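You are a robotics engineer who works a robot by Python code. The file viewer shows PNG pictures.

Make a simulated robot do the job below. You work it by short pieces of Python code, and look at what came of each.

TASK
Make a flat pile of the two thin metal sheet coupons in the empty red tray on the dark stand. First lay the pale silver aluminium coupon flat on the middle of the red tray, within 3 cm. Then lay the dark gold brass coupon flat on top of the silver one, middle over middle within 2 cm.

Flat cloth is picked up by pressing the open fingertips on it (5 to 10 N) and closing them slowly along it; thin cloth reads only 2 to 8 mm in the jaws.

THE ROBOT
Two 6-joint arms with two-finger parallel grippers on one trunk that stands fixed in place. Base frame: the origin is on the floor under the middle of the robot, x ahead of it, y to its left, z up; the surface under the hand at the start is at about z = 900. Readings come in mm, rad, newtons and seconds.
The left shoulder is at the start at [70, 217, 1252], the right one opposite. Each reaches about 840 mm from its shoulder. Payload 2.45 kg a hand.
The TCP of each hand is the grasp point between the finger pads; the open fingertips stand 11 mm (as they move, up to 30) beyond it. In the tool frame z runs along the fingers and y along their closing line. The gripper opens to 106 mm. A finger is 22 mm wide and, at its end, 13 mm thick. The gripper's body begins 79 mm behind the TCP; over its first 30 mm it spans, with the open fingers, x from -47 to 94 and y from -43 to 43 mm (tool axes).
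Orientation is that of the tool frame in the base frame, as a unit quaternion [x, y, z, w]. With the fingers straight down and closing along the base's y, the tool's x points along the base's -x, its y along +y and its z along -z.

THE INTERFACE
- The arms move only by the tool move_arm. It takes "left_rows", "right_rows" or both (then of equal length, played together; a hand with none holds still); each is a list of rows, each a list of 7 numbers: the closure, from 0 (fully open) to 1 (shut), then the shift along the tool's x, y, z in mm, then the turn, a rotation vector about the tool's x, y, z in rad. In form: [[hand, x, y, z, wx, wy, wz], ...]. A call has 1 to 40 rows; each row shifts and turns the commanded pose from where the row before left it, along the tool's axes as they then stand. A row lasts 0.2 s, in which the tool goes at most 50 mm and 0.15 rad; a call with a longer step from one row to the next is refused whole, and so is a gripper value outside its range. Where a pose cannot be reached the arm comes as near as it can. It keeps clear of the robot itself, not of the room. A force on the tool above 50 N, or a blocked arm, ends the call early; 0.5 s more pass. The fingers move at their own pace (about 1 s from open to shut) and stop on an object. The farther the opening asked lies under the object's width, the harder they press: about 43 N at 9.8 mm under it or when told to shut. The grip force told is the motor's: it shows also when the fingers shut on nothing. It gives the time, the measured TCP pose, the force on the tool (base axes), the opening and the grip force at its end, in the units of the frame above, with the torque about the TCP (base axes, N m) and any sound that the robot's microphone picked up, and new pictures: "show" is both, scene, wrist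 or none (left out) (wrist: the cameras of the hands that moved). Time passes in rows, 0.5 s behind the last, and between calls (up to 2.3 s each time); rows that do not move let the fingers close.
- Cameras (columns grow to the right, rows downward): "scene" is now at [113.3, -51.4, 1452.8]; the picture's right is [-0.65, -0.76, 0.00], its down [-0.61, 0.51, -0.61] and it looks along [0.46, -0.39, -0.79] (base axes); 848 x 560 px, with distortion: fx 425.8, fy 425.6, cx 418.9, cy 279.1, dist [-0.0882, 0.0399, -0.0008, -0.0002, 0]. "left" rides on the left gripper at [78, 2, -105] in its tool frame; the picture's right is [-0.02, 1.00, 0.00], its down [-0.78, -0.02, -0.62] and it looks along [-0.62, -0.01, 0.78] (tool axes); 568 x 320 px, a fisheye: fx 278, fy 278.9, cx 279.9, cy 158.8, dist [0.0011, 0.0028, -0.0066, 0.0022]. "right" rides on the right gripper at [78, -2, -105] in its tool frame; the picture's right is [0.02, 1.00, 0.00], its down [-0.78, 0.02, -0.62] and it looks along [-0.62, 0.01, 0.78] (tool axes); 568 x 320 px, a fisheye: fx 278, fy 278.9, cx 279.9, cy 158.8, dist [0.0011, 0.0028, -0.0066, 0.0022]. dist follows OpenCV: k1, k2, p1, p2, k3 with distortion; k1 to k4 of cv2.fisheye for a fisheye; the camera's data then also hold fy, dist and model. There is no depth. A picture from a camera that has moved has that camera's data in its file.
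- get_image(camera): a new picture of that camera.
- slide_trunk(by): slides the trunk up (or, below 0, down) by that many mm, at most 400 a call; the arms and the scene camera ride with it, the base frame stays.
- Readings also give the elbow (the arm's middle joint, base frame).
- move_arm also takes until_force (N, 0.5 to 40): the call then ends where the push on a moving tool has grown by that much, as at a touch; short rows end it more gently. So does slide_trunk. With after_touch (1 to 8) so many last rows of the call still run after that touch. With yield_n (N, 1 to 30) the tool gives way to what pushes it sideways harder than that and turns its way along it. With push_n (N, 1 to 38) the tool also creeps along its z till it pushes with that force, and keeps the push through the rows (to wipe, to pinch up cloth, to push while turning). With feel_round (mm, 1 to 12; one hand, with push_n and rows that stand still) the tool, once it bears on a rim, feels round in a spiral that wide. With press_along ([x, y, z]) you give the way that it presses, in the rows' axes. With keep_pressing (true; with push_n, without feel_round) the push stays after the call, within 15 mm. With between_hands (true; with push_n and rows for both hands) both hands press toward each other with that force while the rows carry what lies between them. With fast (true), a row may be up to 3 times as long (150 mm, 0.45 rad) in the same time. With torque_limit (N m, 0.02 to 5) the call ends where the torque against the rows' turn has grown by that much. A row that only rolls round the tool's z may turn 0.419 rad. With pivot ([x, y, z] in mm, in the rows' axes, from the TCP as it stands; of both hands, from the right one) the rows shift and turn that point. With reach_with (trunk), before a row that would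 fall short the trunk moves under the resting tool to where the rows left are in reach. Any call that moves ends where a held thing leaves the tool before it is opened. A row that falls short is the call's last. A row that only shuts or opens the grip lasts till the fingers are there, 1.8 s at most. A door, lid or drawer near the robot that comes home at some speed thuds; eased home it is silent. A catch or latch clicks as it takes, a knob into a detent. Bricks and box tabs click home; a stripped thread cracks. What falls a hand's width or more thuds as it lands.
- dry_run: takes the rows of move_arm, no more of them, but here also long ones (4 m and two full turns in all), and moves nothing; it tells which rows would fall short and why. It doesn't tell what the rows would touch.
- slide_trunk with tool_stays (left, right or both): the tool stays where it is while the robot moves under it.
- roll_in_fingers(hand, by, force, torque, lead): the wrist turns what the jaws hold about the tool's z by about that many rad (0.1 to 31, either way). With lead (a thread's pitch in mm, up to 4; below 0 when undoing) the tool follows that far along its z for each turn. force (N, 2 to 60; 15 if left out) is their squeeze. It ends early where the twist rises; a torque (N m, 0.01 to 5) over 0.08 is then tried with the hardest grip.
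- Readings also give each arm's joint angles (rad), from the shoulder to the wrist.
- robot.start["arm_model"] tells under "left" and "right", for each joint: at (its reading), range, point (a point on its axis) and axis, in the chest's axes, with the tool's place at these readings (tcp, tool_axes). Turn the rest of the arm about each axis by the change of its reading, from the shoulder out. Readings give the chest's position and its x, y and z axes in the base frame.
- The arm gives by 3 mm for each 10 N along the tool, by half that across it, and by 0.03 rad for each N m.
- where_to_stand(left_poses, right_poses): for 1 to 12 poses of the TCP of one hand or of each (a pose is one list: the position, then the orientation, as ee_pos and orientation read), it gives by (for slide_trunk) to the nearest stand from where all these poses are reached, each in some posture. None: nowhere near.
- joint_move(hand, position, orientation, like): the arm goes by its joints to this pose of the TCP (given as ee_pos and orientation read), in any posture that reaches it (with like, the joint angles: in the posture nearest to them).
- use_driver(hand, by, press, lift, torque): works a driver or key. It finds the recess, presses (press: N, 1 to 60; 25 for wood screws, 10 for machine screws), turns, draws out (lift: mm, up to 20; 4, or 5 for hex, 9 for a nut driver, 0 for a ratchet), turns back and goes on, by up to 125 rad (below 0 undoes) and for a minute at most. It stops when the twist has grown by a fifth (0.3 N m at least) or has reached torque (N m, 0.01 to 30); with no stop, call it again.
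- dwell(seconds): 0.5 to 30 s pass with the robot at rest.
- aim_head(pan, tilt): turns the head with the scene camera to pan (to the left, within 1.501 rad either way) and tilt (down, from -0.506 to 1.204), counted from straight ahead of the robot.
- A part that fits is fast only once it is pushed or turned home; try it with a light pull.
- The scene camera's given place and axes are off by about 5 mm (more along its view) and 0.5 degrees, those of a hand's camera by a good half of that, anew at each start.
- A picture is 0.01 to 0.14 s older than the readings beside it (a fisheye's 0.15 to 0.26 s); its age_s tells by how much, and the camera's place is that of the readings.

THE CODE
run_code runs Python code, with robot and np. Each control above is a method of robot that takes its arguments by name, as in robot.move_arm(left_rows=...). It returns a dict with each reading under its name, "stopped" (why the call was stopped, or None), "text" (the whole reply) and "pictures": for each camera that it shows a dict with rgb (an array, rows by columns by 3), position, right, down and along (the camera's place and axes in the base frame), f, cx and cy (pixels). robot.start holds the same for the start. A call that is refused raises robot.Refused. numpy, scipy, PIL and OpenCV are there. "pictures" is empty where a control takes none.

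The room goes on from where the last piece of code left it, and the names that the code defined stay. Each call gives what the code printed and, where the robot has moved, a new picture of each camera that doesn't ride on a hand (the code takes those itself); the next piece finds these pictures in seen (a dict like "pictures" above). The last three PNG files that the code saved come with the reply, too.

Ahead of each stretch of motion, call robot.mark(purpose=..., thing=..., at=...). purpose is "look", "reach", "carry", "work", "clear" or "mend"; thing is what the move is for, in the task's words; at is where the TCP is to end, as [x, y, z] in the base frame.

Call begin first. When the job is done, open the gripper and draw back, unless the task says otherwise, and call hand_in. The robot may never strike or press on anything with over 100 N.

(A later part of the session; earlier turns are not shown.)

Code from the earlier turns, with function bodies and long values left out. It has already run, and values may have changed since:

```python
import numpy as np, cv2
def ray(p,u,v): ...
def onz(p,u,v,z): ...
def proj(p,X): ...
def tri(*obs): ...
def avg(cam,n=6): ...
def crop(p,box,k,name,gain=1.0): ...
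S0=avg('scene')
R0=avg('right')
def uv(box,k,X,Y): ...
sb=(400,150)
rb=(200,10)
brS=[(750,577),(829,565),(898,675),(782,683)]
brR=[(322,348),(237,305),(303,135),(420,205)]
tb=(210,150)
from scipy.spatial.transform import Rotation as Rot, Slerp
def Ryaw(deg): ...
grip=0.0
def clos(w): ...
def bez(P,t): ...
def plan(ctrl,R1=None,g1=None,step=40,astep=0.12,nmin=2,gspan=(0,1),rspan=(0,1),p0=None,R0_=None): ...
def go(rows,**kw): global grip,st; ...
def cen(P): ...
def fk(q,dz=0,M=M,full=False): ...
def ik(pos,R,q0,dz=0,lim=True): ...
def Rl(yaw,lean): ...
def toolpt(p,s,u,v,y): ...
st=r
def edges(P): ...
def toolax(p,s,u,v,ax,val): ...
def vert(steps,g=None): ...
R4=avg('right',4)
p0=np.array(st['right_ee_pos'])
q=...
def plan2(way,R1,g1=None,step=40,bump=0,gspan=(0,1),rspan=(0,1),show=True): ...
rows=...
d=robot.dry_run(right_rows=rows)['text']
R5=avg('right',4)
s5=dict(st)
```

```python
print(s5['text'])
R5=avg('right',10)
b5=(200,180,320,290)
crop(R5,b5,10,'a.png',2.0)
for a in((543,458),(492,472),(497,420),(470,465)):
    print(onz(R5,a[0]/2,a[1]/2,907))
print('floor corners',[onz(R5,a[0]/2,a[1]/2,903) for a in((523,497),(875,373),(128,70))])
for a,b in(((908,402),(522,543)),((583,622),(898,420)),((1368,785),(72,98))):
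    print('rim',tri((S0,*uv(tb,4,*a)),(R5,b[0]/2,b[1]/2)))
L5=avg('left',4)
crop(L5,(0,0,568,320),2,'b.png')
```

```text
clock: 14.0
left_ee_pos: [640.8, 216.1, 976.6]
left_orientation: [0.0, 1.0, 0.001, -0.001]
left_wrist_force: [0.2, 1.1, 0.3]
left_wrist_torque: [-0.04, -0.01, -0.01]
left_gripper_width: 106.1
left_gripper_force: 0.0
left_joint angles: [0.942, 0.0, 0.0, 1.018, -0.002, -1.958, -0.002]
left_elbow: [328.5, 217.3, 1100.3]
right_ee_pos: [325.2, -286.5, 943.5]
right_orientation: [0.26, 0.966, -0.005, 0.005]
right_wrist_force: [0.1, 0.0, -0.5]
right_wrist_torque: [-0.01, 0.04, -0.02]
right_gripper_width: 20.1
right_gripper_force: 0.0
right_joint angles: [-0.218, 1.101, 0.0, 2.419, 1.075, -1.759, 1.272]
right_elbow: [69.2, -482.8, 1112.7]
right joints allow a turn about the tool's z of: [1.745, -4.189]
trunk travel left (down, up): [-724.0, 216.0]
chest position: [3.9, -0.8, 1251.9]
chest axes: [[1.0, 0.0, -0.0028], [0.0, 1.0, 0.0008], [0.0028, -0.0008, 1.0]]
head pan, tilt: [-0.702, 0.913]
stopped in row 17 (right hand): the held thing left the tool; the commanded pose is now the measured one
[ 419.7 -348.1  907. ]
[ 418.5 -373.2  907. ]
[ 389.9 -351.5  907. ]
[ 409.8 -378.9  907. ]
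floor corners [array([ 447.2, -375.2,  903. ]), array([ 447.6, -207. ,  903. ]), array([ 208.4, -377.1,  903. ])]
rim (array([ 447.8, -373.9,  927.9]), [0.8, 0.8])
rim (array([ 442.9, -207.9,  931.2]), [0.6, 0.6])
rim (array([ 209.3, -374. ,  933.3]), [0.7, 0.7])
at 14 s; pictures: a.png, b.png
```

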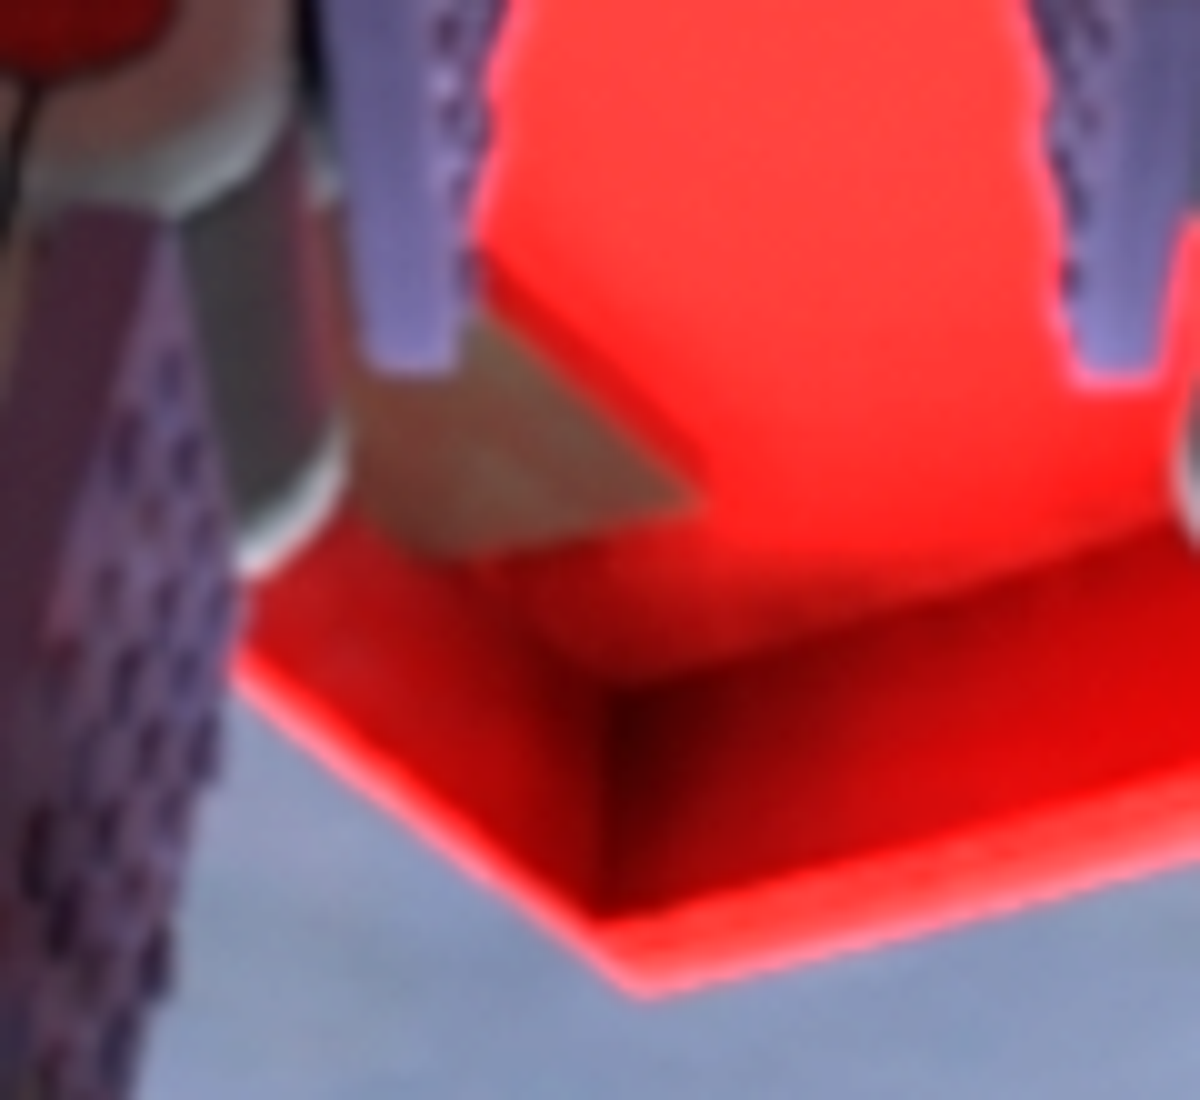

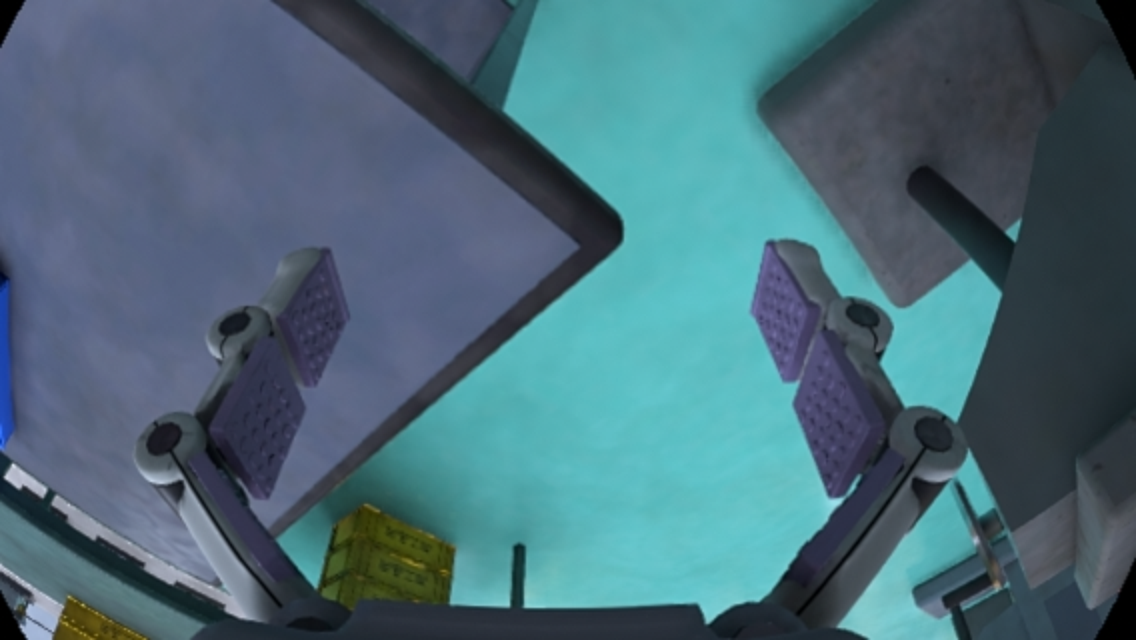

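```python
A_=onz(R5,*uv(b5,10,708,502),908);B_=onz(R5,*uv(b5,10,432,566),908);E_=onz(R5,*uv(b5,10,480,312),908);F_=onz(R5,*uv(b5,10,355,505),908)
print(A_,B_,E_,F_);edges(np.array([E_,A_,B_,F_]))
Rm0=Rot.from_quat(robot.start['right_orientation']).inv()
for nm,a,b in(('distal+',(300,635),(877,324)),('prox+',(330,385),(949,441)),('distal-',(922,360),(232,307)),('prox-',(988,118),(153,428)),('tip-near',(808,588),(333,236)),('tip-far',(697,537),(350,305))):
    X,e=tri((S0,*uv((460,0),8,*a)),(R0,b[0]/2-.25,b[1]/2-.25));print(nm,Rm0.apply(X-robot.start['right_ee_pos']),e)
rows=plan2([(335,-296,962),(375,-336,968),(392,-352,964)],Rl(-97,0),clos(62),step=25)
print(robot.dry_run(right_rows=rows)['text'])
```

```text
[ 419.  -348.7  908. ] [ 416.2 -375.   908. ] [ 389.4 -351.9  908. ] [ 405.8 -375.8  908. ]
29.8 6.1
26.4 83.9
10.5 4.4
29.0 124.5
distal+ [ 13.1  64.8 -24.1] [2.0, 2.0]
prox+ [ 13.3  65.6 -56.5] [2.1, 2.1]
distal- [ 10.9 -73.6 -21.2] [1.0, 1.0]
prox- [  9.8 -75.7 -54.6] [1.6, 1.6]
tip-near [  9.9 -59.7   9.8] [1.1, 1.1]
tip-far [-11.3 -59.1   9.4] [1.3, 1.3]
[ 325.2 -286.5  943.5] [-0.22, 1.11, 0.0, 2.42, 1.08, -1.76, 1.28] 0.0
[ 326.2 -287.4  945.1] [-0.21, 1.12, 0.0, 2.42, 1.1, -1.75, 1.3] 0.0
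[ 328.3 -289.6  948. ] [-0.2, 1.15, 0.0, 2.41, 1.12, -1.74, 1.36] 0.0
[ 331.9 -293.1  951.3] [-0.19, 1.18, 0.0, 2.4, 1.15, -1.72, 1.43] 0.0
[ 336.8 -297.9  954.7] [-0.18, 1.21, 0.0, 2.38, 1.18, -1.7, 1.51] 0.0
[ 342.8 -303.9  957.8] [-0.16, 1.23, 0.0, 2.36, 1.2, -1.7, 1.6] 0.0
[ 349.6 -310.6  960.4] [-0.14, 1.23, 0.0, 2.33, 1.22, -1.7, 1.7] 0.0
[ 356.8 -317.8  962.4] [-0.12, 1.22, 0.0, 2.29, 1.22, -1.71, 1.79] 0.0
[ 364.2 -325.   963.9] [-0.09, 1.2, 0.0, 2.26, 1.22, -1.73, 1.88] 0.0
[ 371.2 -331.9  964.8] [-0.07, 1.18, 0.0, 2.23, 1.21, -1.76, 1.96] 0.0
[ 377.6 -338.2  965.2] [-0.04, 1.15, 0.0, 2.2, 1.2, -1.78, 2.03] 0.0
[ 383.1 -343.5  965.1] [-0.02, 1.13, 0.0, 2.17, 1.18, -1.8, 2.1] 0.0
[ 387.5 -347.7  964.8] [-0.01, 1.11, 0.0, 2.15, 1.17, -1.81, 2.15] 0.0
[ 390.5 -350.6  964.3] [0.0, 1.09, 0.0, 2.13, 1.16, -1.82, 2.18] 0.0
[ 392. -352.  964.] [0.01, 1.09, 0.0, 2.12, 1.15, -1.83, 2.2] 0.0
every row is in reach
at 14 s; pictures: scene
```

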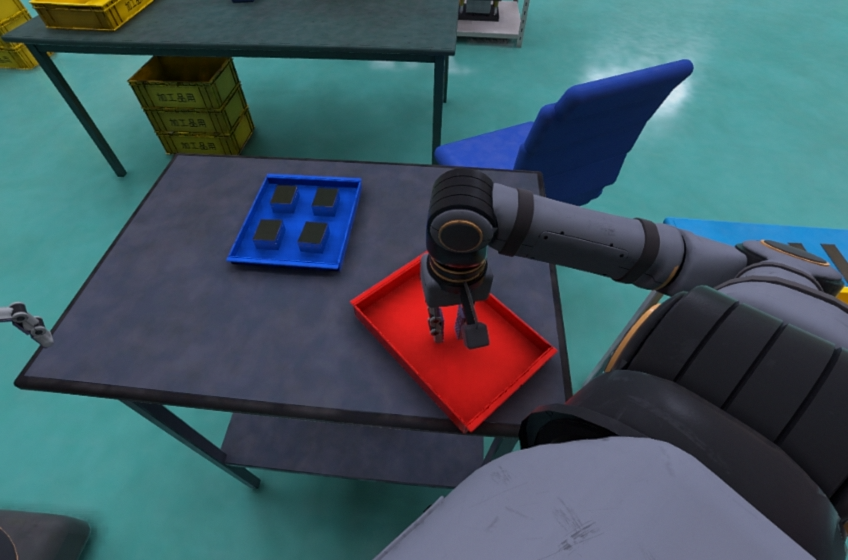

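```python
robot.mark(purpose="mend",thing="pale silver aluminium coupon",at=[392,-356,929])
rows=plan2([(335,-296,956),(375,-337,960),(392,-354,958)],Rl(-96.5,0),clos(62),step=25,show=False)
r=go(rows)
R6=avg('right',6);s6=dict(st)
b6=(160,20,400,200)
crop(R6,b6,6,'a.png',1.6)
print(st['right_joint angles'])
```

```text
stopped None | pos [393.9, -354.8, 957.8] eul [-0.01, 0.16, -96.65] F [-0.1, -0.5, -0.4] T [0.03, 0.0, 0.0] w 61.6 gf 0.0
[-0.007, 1.077, 0.0, 2.114, 1.136, -1.812, 2.173]
at 18 s; pictures: scene, a.png
```

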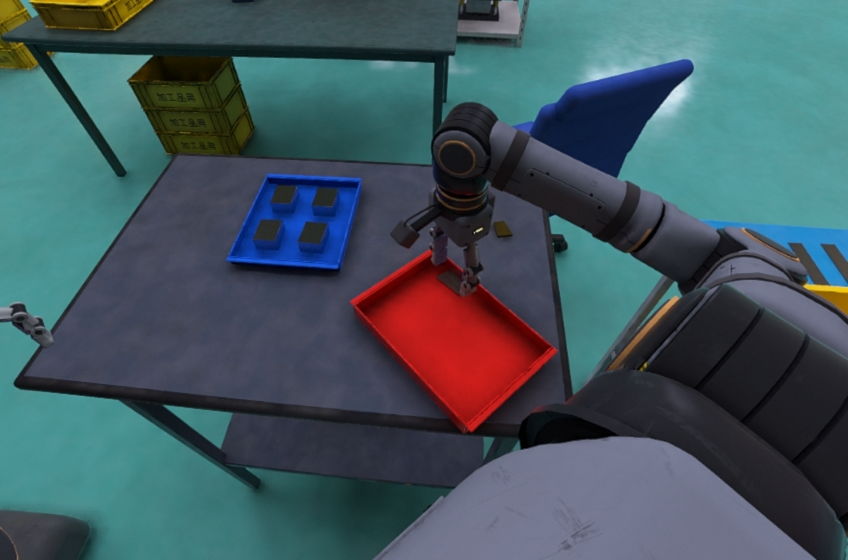

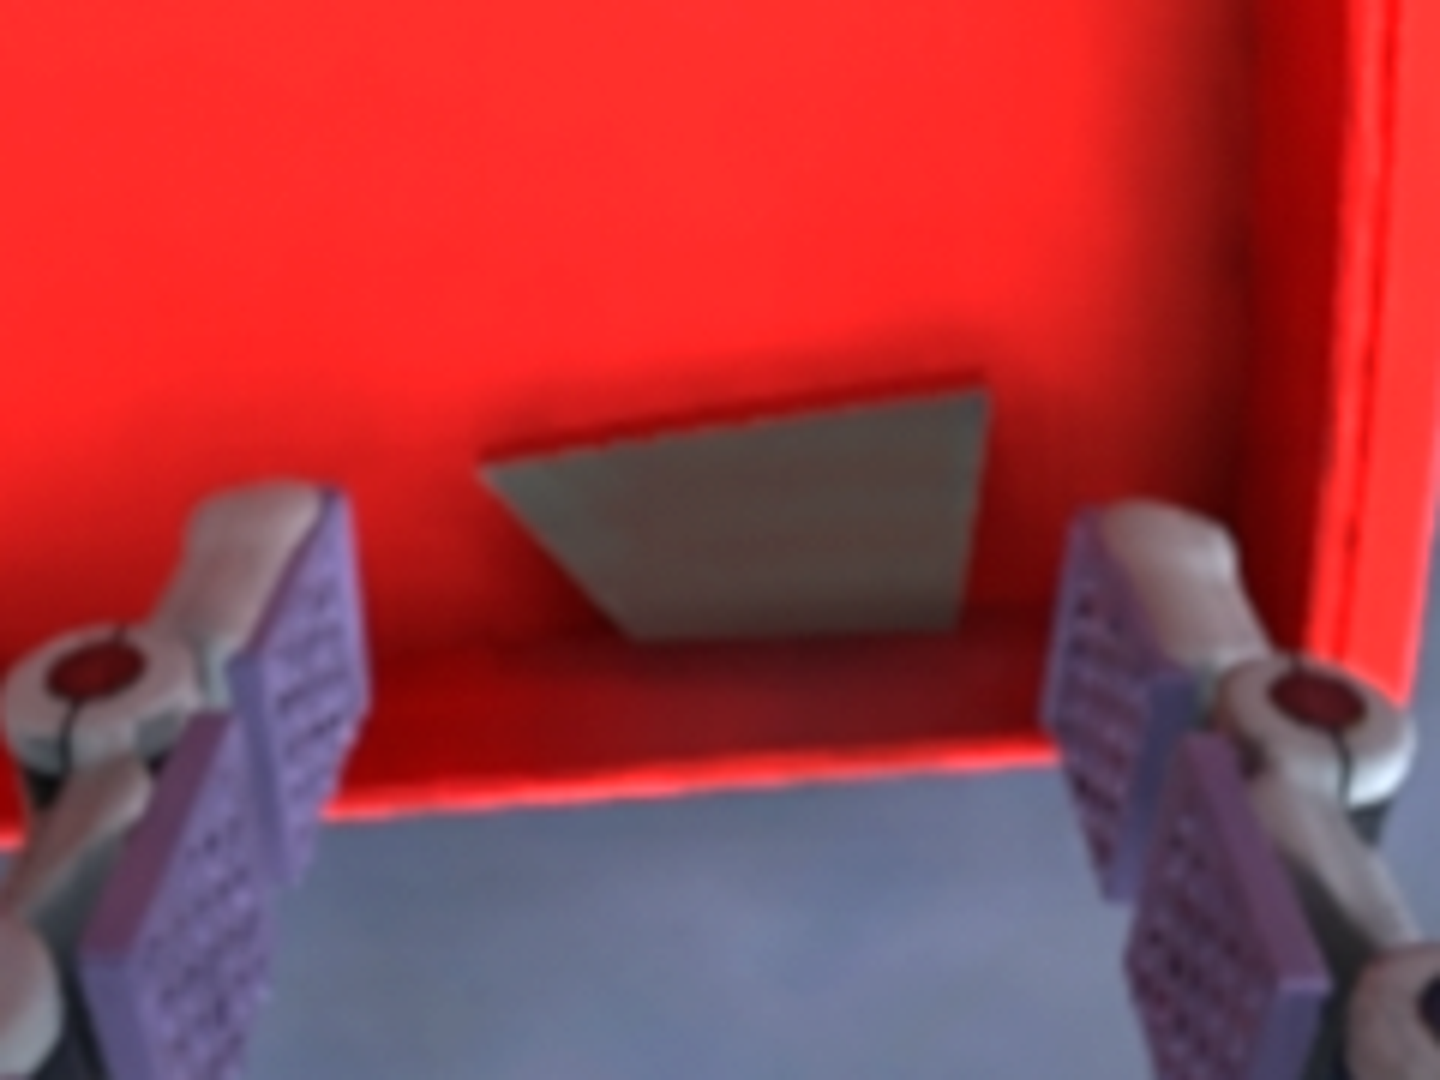

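```python
sil6=[(990,388),(955,631),(635,640),(476,468)]
for z in(907,910):
    P=np.array([onz(R6,*uv(b6,6,*c),z) for c in sil6]);print(P,cen(P));edges(P)
    Rm=Rot.from_quat(s6['right_orientation']).inv()
    print(Rm.apply(P-s6['right_ee_pos']),Rm.apply(np.r_[cen(P),z]-s6['right_ee_pos']))
print('tips',toolax(R6,s6,*uv(b6,6,346,492),0,11),toolax(R6,s6,*uv(b6,6,1072,518),0,11),toolax(R6,s6,*uv(b6,6,372,705),0,-11),toolax(R6,s6,*uv(b6,6,1040,722),0,-11))
for a in((340,800),(1040,738)):
    X=onz(R6,*uv(b6,6,*a),930);print('rim',X,Rm.apply(X-s6['right_ee_pos']))
print(onz(R6,*uv(b6,6,1310,640),930))
```

```text
[[ 421.9 -347.1  907. ]
 [ 417.7 -375.8  907. ]
 [ 382.6 -373.8  907. ]
 [ 368.7 -351.3  907. ]] [ 398.4 -361. ]
29.0 81.7
35.2 176.9
26.5 121.7
53.4 4.5
[[ 10.8  26.9  50.8]
 [-18.2  26.1  50.7]
 [-20.4  -9.   50.7]
 [  0.4 -25.5  50.8]] [-5.8  5.2 50.8]
[[ 421.5 -345.7  910. ]
 [ 417.4 -373.9  910. ]
 [ 383.  -372.   910. ]
 [ 369.3 -349.9  910. ]] [ 398.4 -359.5]
28.5 81.7
34.5 176.9
26.0 121.7
52.4 4.5
[[ 12.1  26.4  47.8]
 [-16.4  25.6  47.7]
 [-18.5  -8.9  47.7]
 [  1.9 -25.   47.8]] [-4.2  5.  47.8]
tips [ 11.  -33.1  24.5] [11.  30.2 22.3] [-11.  -32.7  23.6] [-11.   30.3  23. ]
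rim [ 353.  -375.6  930. ] [-25.5 -38.2  27.7]
rim [ 423.6 -374.5  930. ] [-16.2  31.8  27.7]
[ 450.4 -364.9  930. ]
at 18 s; pictures: none, as the robot has not moved
```

```python
g=grip
rz=np.radians(1.5)/3   # tool z points down: + about tool z is - yaw
rows=[[g,1.0,.7,4,0,0,rz],[g,1.0,.7,5,0,0,rz],[g,.6,.4,5,0,0,rz],[g,0,0,5,0,0,0],[g,0,0,3.5,0,0,0],[g,0,0,2,0,0,0]]+[[g,0,0,1,0,0,0]]*11
r=go(rows,until_force=2.5)
R7=avg('right',4);s7=dict(st)
crop(R7,b6,6,'a.png',1.6)
```

```text
stopped stopped in row 12 (right hand): the force on the tool changed by as much as was asked; the commanded pose now lies on the row's line, as far along as the tool got | pos [396.8, -354.4, 929.9] eul [0.09, -0.08, -98.19] F [1.1, 0.0, 1.8] T [0.02, -0.01, 0.0] w 61.6 gf 0.1
at 21 s; pictures: scene, a.png
```

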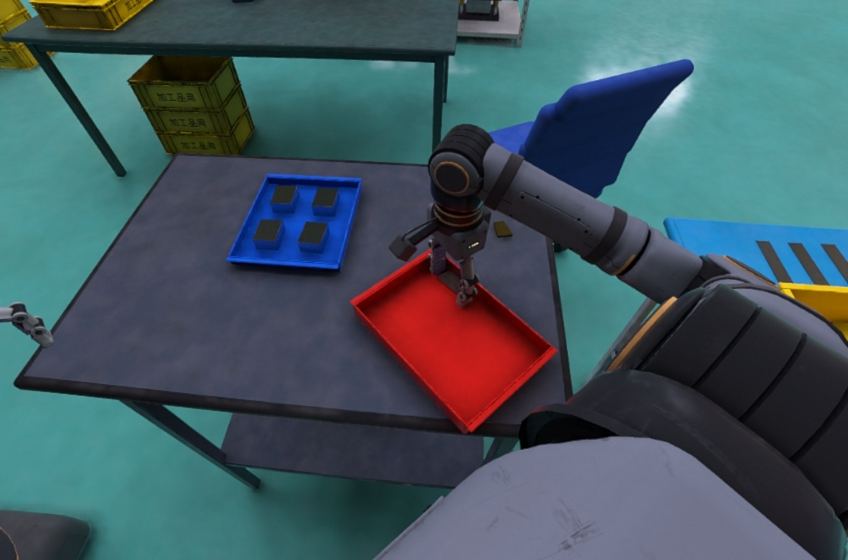

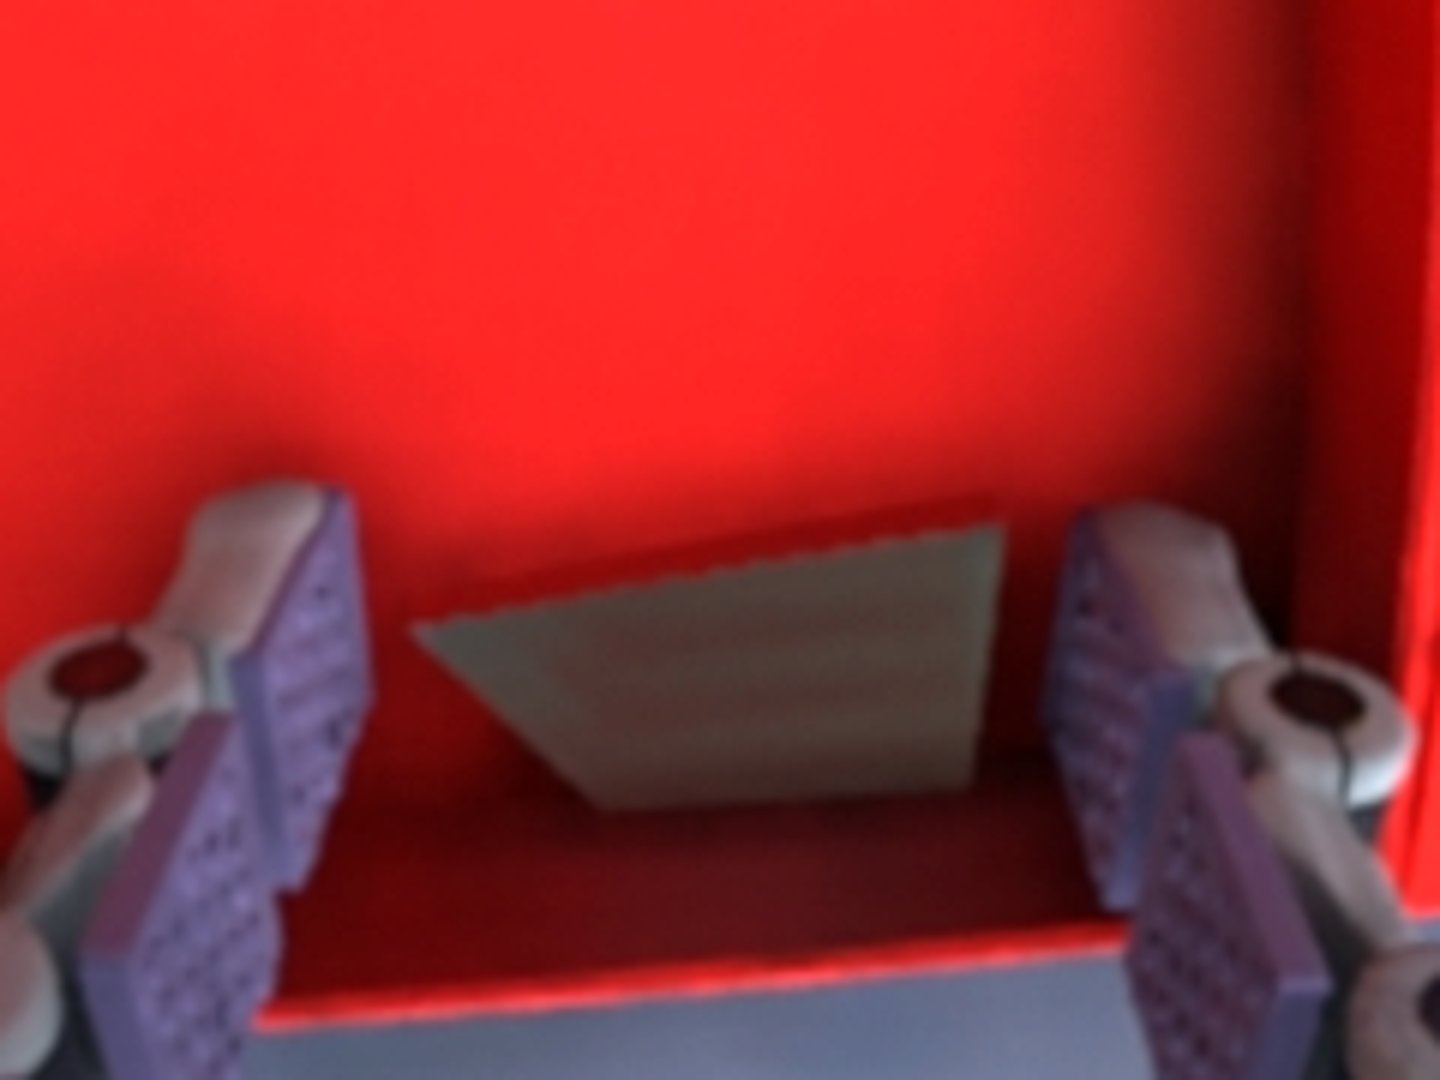

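```python
rows=[[clos(w),0,0,dz,0,0,0] for w,dz in((57,-.5),(53,-.6),(49,-.1),(43,0),(43,0))]
r=go(rows)
R8=avg('right',4);s8=dict(st)
crop(R8,b6,6,'a.png',1.6)
```

```text
stopped None | pos [395.8, -353.1, 932.4] eul [-0.17, 0.15, -98.19] F [1.5, 0.0, 0.7] T [0.0, -0.02, -0.02] w 49.6 gf 21.9
at 23 s; pictures: scene, a.png
```

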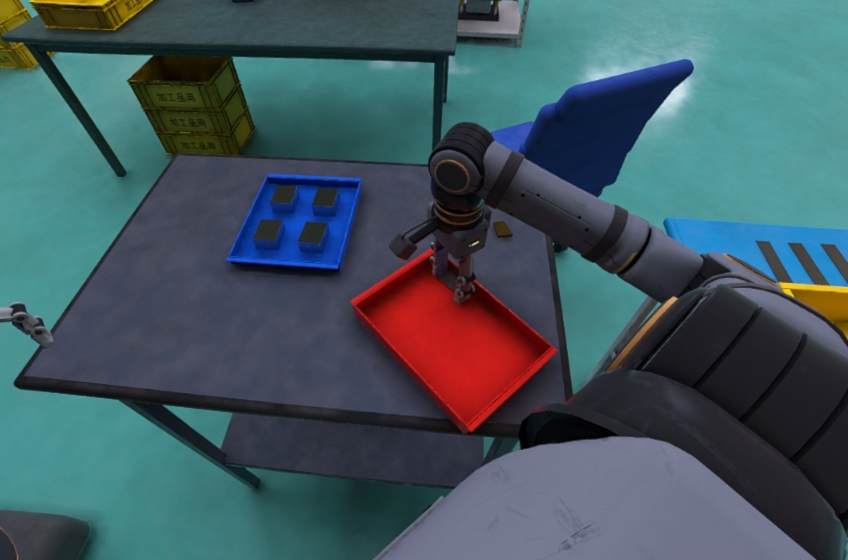

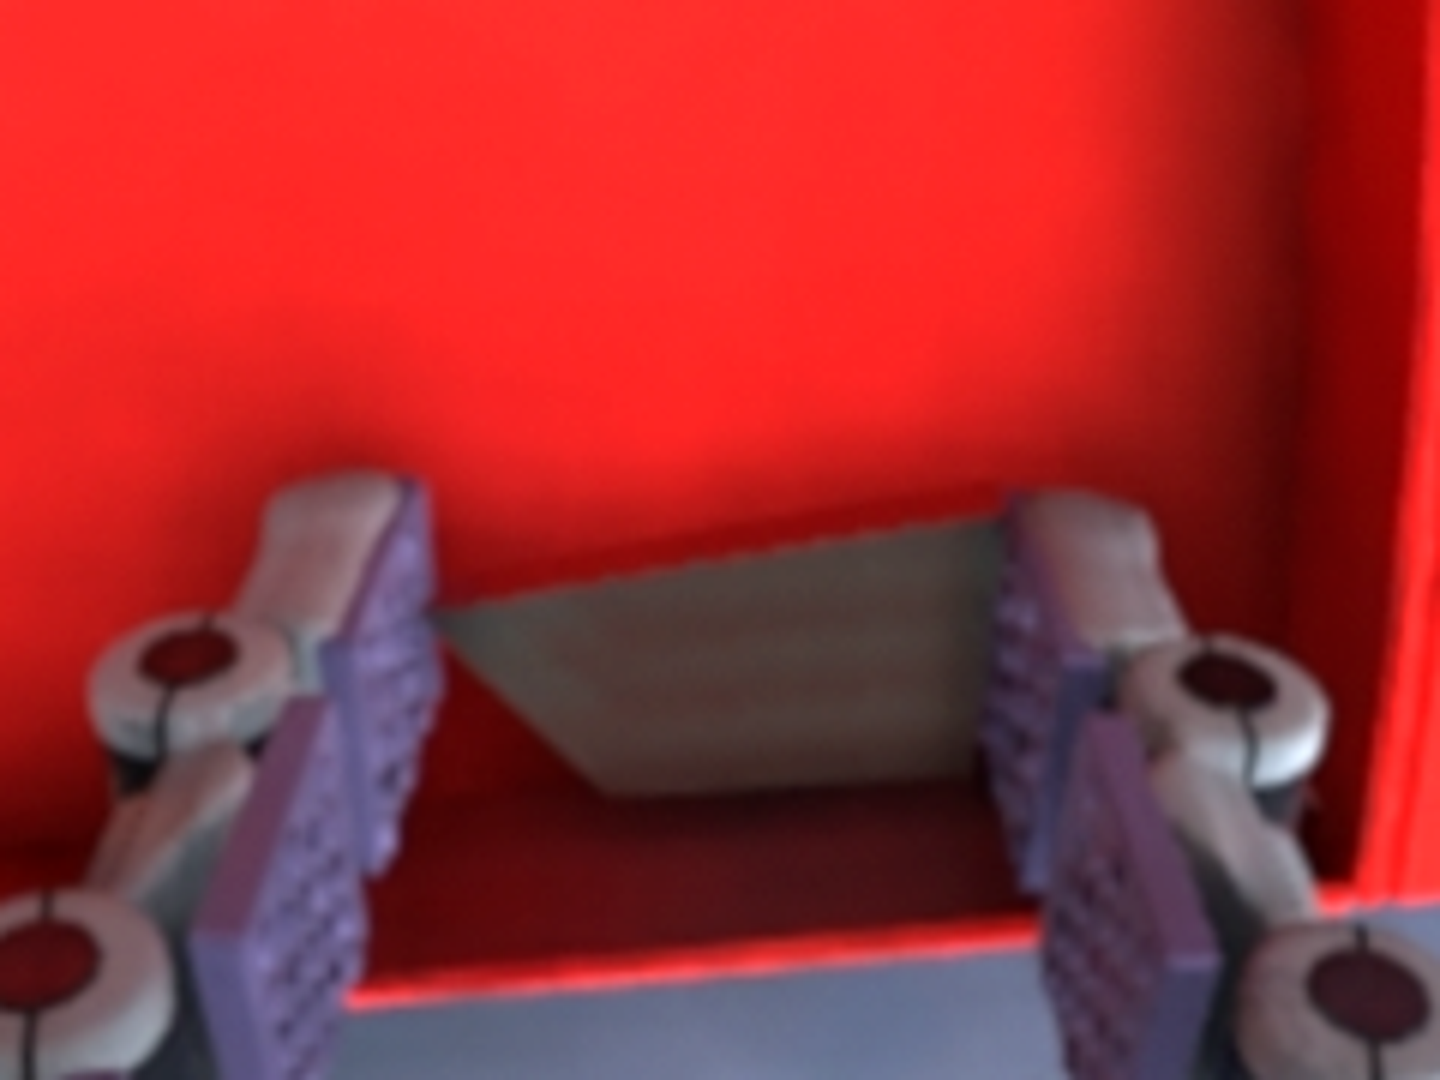

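```python
rows=plan2([(394,-349,944),(360,-318,945),(328,-287,944),(325.5,-285,938)],Rl(-98,0),step=18,show=False)
d=robot.dry_run(right_rows=rows)['text'];print(d,len(rows));assert d.startswith('every')
robot.mark(purpose="carry",thing="pale silver aluminium coupon",at=[325.5,-285,932])
r=go(rows)
R9=avg('right',4);s9=dict(st)
crop(R9,b6,6,'a.png',1.6)
```

```text
every row is in reach 9
stopped None | pos [325.8, -286.0, 936.6] eul [-0.09, 0.08, -98.11] F [-1.0, 1.0, -1.1] T [0.0, -0.03, 0.01] w 49.6 gf 22.0
at 26 s; pictures: scene, a.png
```

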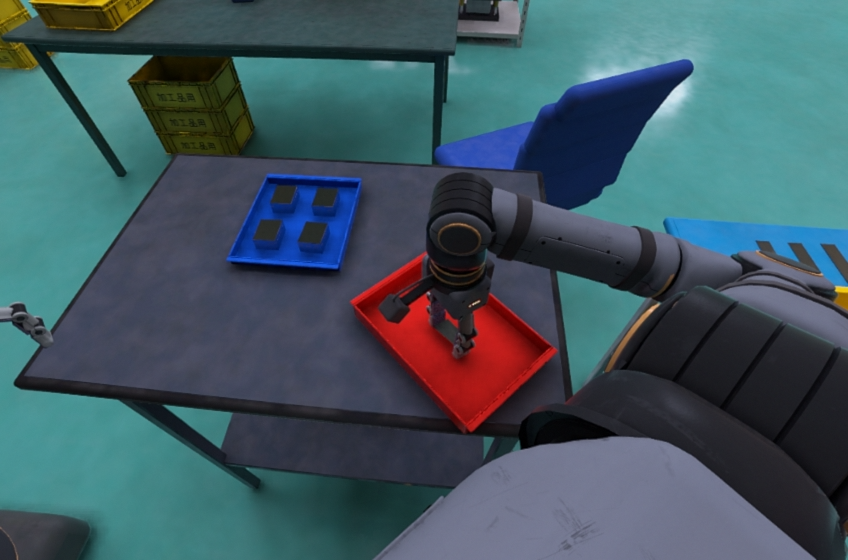

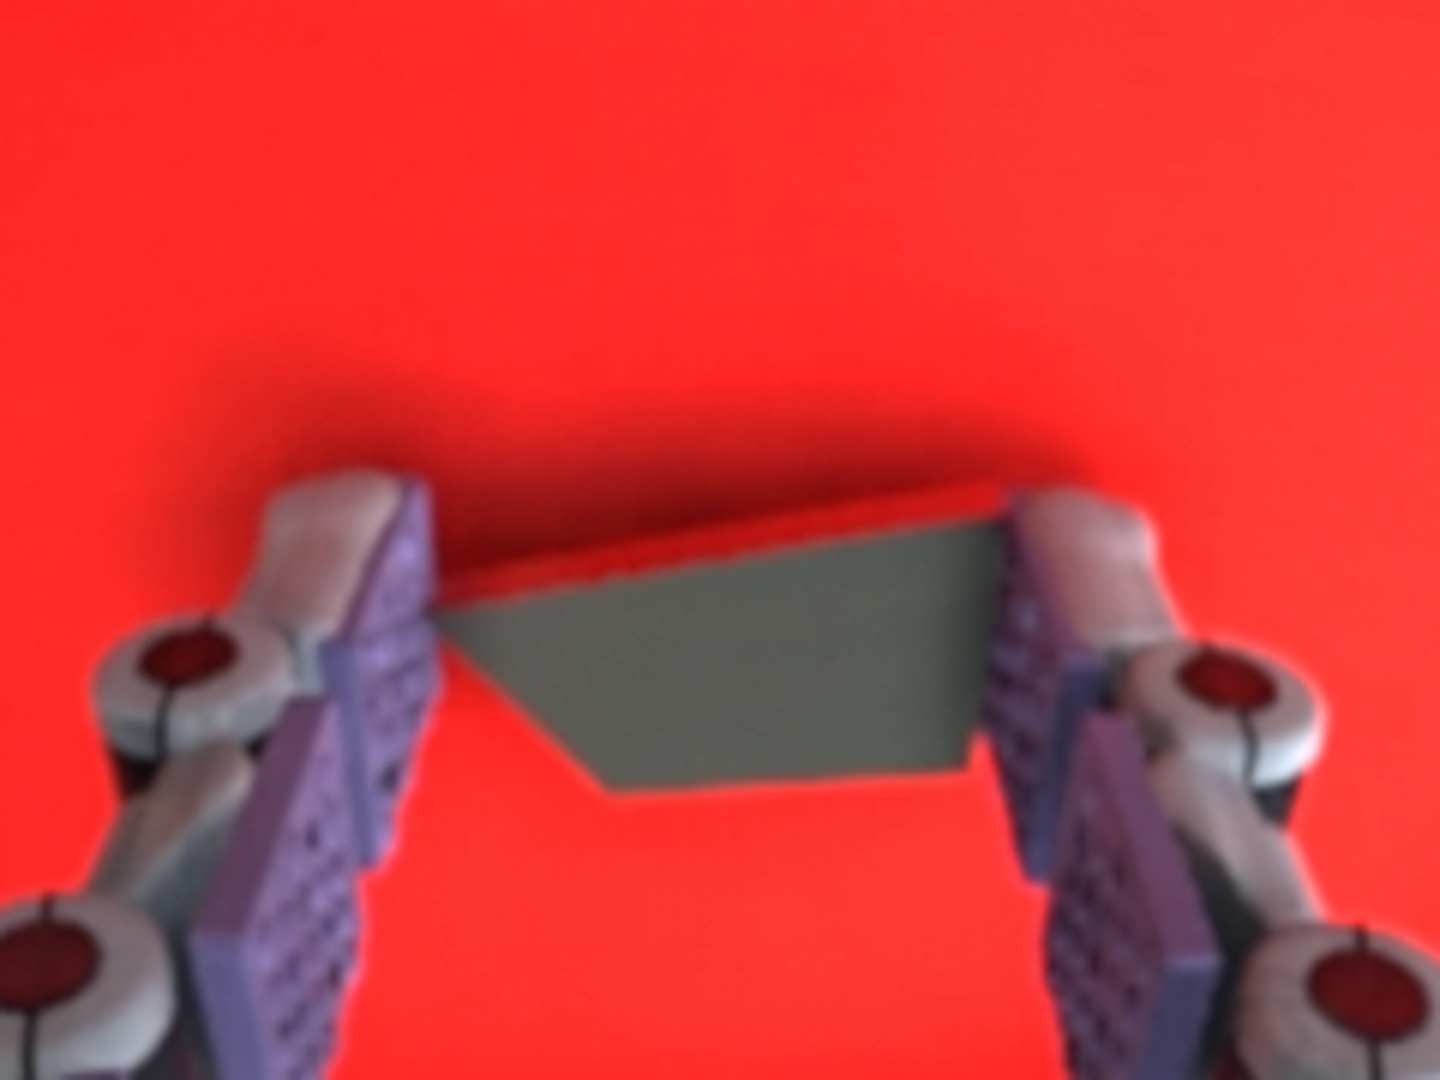

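```python
r=go(vert([1.5]+[1]*8),until_force=2.5)
R10=avg('right',3);s10=dict(st)
crop(R10,b6,6,'a.png',1.6)
for z in (904,905):
    P=np.array([onz(S0,*uv(sb,8,*a),z) for a in brS]);print(P,cen(P));edges(P)
    P=np.array([onz(R0,*uv(rb,8,*a),z) for a in brR]);print(P,cen(P));edges(P)
rows=plan2([(327,-288,958),(345,-325,984),(375,-390,990),(420,-490,980),(427,-511,958),(427,-512,943)],Rl(-121.5,0),clos(48),step=42,rspan=(.1,.9),gspan=(.4,.9))
print(robot.dry_run(right_rows=rows)['text'])
```

```text
stopped stopped in row 7 (right hand): the force on the tool changed by as much as was asked; the commanded pose now lies on the row's line, as far along as the tool got | pos [325.5, -284.7, 930.6] eul [0.01, -0.16, -97.95] F [-0.6, 0.1, 0.2] T [0.01, 0.01, 0.0] w 49.6 gf 22.3
[[ 448.2 -512.8  904. ]
 [ 439.3 -529.6  904. ]
 [ 405.7 -515.8  904. ]
 [ 420.7 -494.1  904. ]] [ 427.6 -512.8]
19.0 61.9
36.3 157.7
26.4 55.4
33.3 145.9
[[ 450.6 -514.6  904. ]
 [ 441.5 -530.8  904. ]
 [ 408.  -516.8  904. ]
 [ 422.1 -495.2  904. ]] [ 429.6 -514. ]
18.6 60.5
36.3 157.4
25.8 56.9
34.5 145.7
[[ 447.6 -511.9  905. ]
 [ 438.7 -528.7  905. ]
 [ 405.1 -515.   905. ]
 [ 420.1 -493.3  905. ]] [ 427.  -511.9]
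19.0 61.9
36.2 157.7
26.4 55.4
33.3 145.9
[[ 450.3 -514.5  905. ]
 [ 441.2 -530.6  905. ]
 [ 407.8 -516.7  905. ]
 [ 421.8 -495.1  905. ]] [ 429.4 -513.8]
18.5 60.5
36.2 157.4
25.8 56.9
34.4 145.7
[ 325.5 -284.7  930.6] [-0.22, 1.0, 0.0, 2.4, 1.0, -1.81, 2.4] 0.0
[ 326.3 -286.4  939.4] [-0.21, 1.08, 0.0, 2.4, 1.07, -1.78, 2.44] 0.0
[ 330.  -294.1  955.8] [-0.22, 1.34, 0.0, 2.4, 1.25, -1.59, 2.51] 0.0
[ 339.1 -313.2  972.4] [-0.22, 1.57, 0.0, 2.35, 1.41, -1.43, 2.55] 5.9
[ 352.7 -341.9  983.1] [-0.17, 1.57, 0.0, 2.26, 1.46, -1.46, 2.51] 12.6
[ 368.5 -376.   987.3] [-0.15, 1.57, 0.0, 2.14, 1.49, -1.48, 2.45] 16.3
[ 384.7 -411.7  986.7] [-0.14, 1.57, 0.0, 2.01, 1.51, -1.47, 2.39] 15.9
[ 400.1 -446.1  983.3] [-0.15, 1.57, 0.0, 1.88, 1.53, -1.45, 2.33] 11.4
[ 413.3 -476.4  976.9] [-0.16, 1.57, 0.0, 1.78, 1.54, -1.42, 2.29] 4.4
[ 422.6 -499.2  966. ] [-0.05, 1.39, 0.0, 1.69, 1.39, -1.55, 2.24] 0.0
[ 426.5 -510.2  951.8] [0.01, 1.29, 0.0, 1.64, 1.29, -1.6, 2.18] 0.0
[ 427. -512.  943.] [0.02, 1.26, 0.0, 1.62, 1.26, -1.61, 2.17] 0.0
right hand would fall short: row 3, 4, 5, 6 (row 3: the arm can't take that pose from this posture; short by 22.0 mm and 0.035 rad; another posture of the arm reaches the last pose; with reach_with the robot looks for a place from which the rows are in reach)
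at 28 s; pictures: scene, a.png
```

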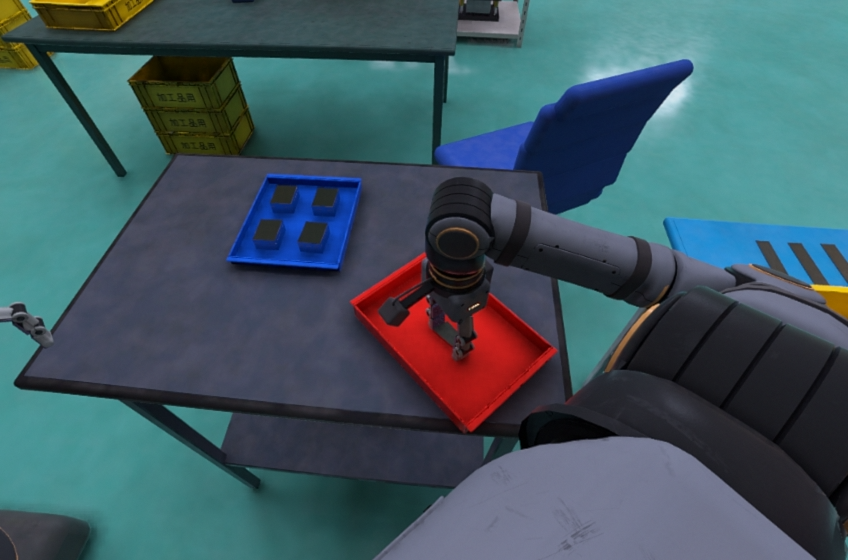

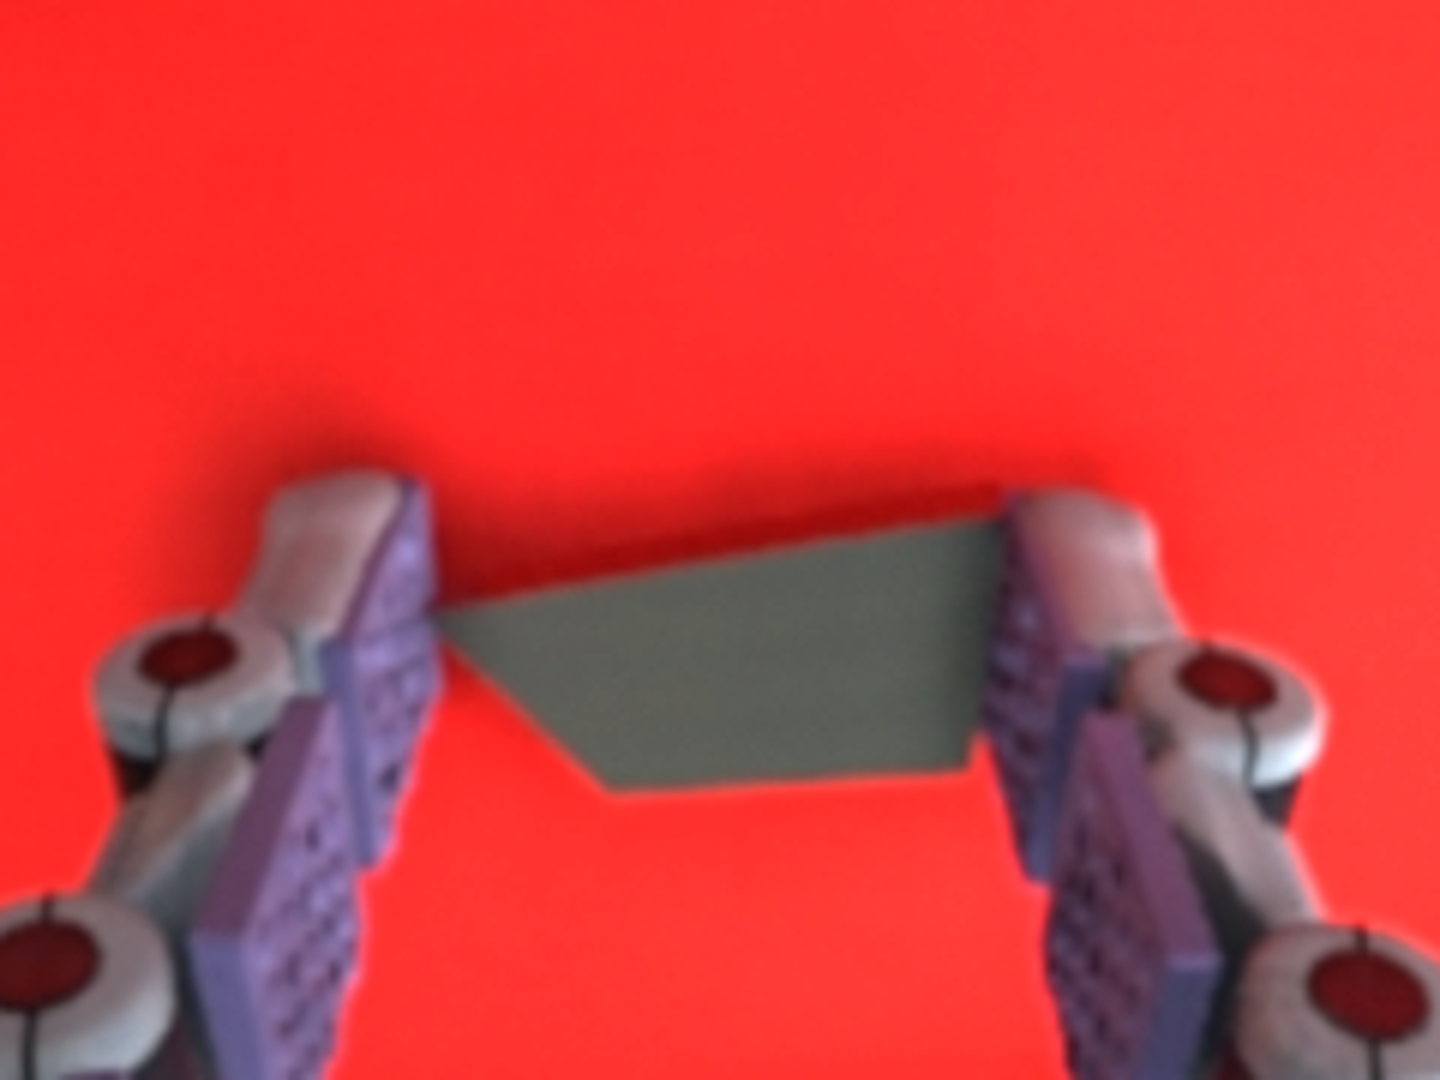

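```python
grip_save=grip
grip=clos(61)
rows=plan2([(326,-285,954),(375,-318,975),(412,-380,982),(428,-475,974),(427,-510,956),(427,-511,943)],Rl(-121.5,0),clos(48),step=42,rspan=(.1,.9),gspan=(.4,.9))
grip=grip_save
print(robot.dry_run(right_rows=rows)['text'])
```

```text
[ 325.5 -284.7  930.6] [-0.22, 1.0, 0.0, 2.4, 1.0, -1.81, 2.4] 0.0
[ 326.9 -285.7  939.4] [-0.21, 1.05, 0.0, 2.4, 1.05, -1.8, 2.43] 0.0
[ 336.3 -292.4  953.6] [-0.15, 1.1, 0.0, 2.38, 1.13, -1.79, 2.43] 0.0
[ 355.2 -307.4  965.5] [-0.07, 1.1, 0.0, 2.31, 1.16, -1.83, 2.42] 0.0
[ 378.2 -330.3  974. ] [0.01, 1.08, 0.0, 2.21, 1.17, -1.86, 2.4] 0.0
[ 398.6 -361.5  978.8] [0.05, 1.11, 0.0, 2.1, 1.19, -1.84, 2.37] 0.0
[ 412.4 -398.1  979.2] [0.06, 1.19, 0.0, 1.98, 1.24, -1.77, 2.34] 0.0
[ 420.6 -434.8  976.5] [0.04, 1.26, 0.0, 1.88, 1.29, -1.7, 2.31] 0.0
[ 425.1 -467.6  970.9] [0.03, 1.3, 0.0, 1.78, 1.31, -1.65, 2.27] 0.0
[ 426.8 -493.2  962.4] [0.02, 1.3, 0.0, 1.69, 1.3, -1.62, 2.24] 0.0
[ 427.  -507.8  951.3] [0.02, 1.28, 0.0, 1.64, 1.28, -1.61, 2.19] 0.0
[ 427. -511.  943.] [0.02, 1.25, 0.0, 1.62, 1.26, -1.61, 2.17] 0.0
every row is in reach
at 28 s; pictures: scene
```

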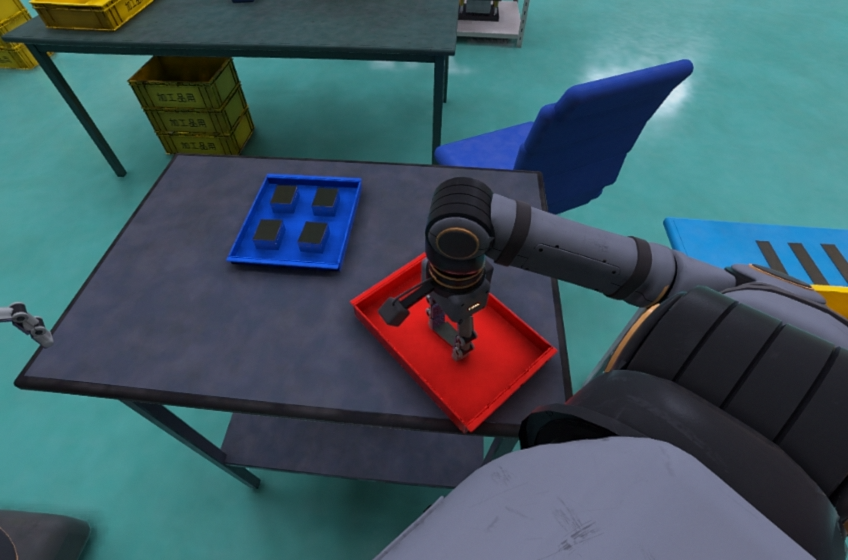

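```python
robot.mark(purpose="clear",thing="pale silver aluminium coupon",at=[325.5,-284.7,931])
r=go([[clos(w),0,0,0,0,0,0] for w in(53,61)])
rows=plan2([(325.5,-284.7,958),(372,-316,975),(412,-380,982),(428,-475,974),(427,-510,956),(427,-511,943)],Rl(-121.5,0),clos(47),step=42,rspan=(.1,.9),gspan=(.4,.9),show=False)
d=robot.dry_run(right_rows=rows)['text'];print(d,len(rows));assert d.startswith('every')
robot.mark(purpose="reach",thing="dark gold brass coupon",at=[427,-511,928])
r=go(rows)
R11=avg('right',6);s11=dict(st);S11=avg('scene',6)
crop(R11,b6,6,'a.png',1.7)
crop(S11,(340,235,570,440),5,'b.png',1.3)
```

```text
stopped None | pos [325.9, -284.7, 930.2] eul [0.35, -0.3, -97.87] F [0.1, 0.0, -1.2] T [-0.02, -0.01, 0.0] w 61.3 gf 0.0
every row is in reach 11
stopped None | pos [425.5, -513.5, 943.7] eul [-0.3, 0.17, -121.33] F [-0.2, 0.2, 0.4] T [0.03, -0.02, 0.02] w 47.2 gf 0.1
at 31 s; pictures: scene, a.png, b.png
```

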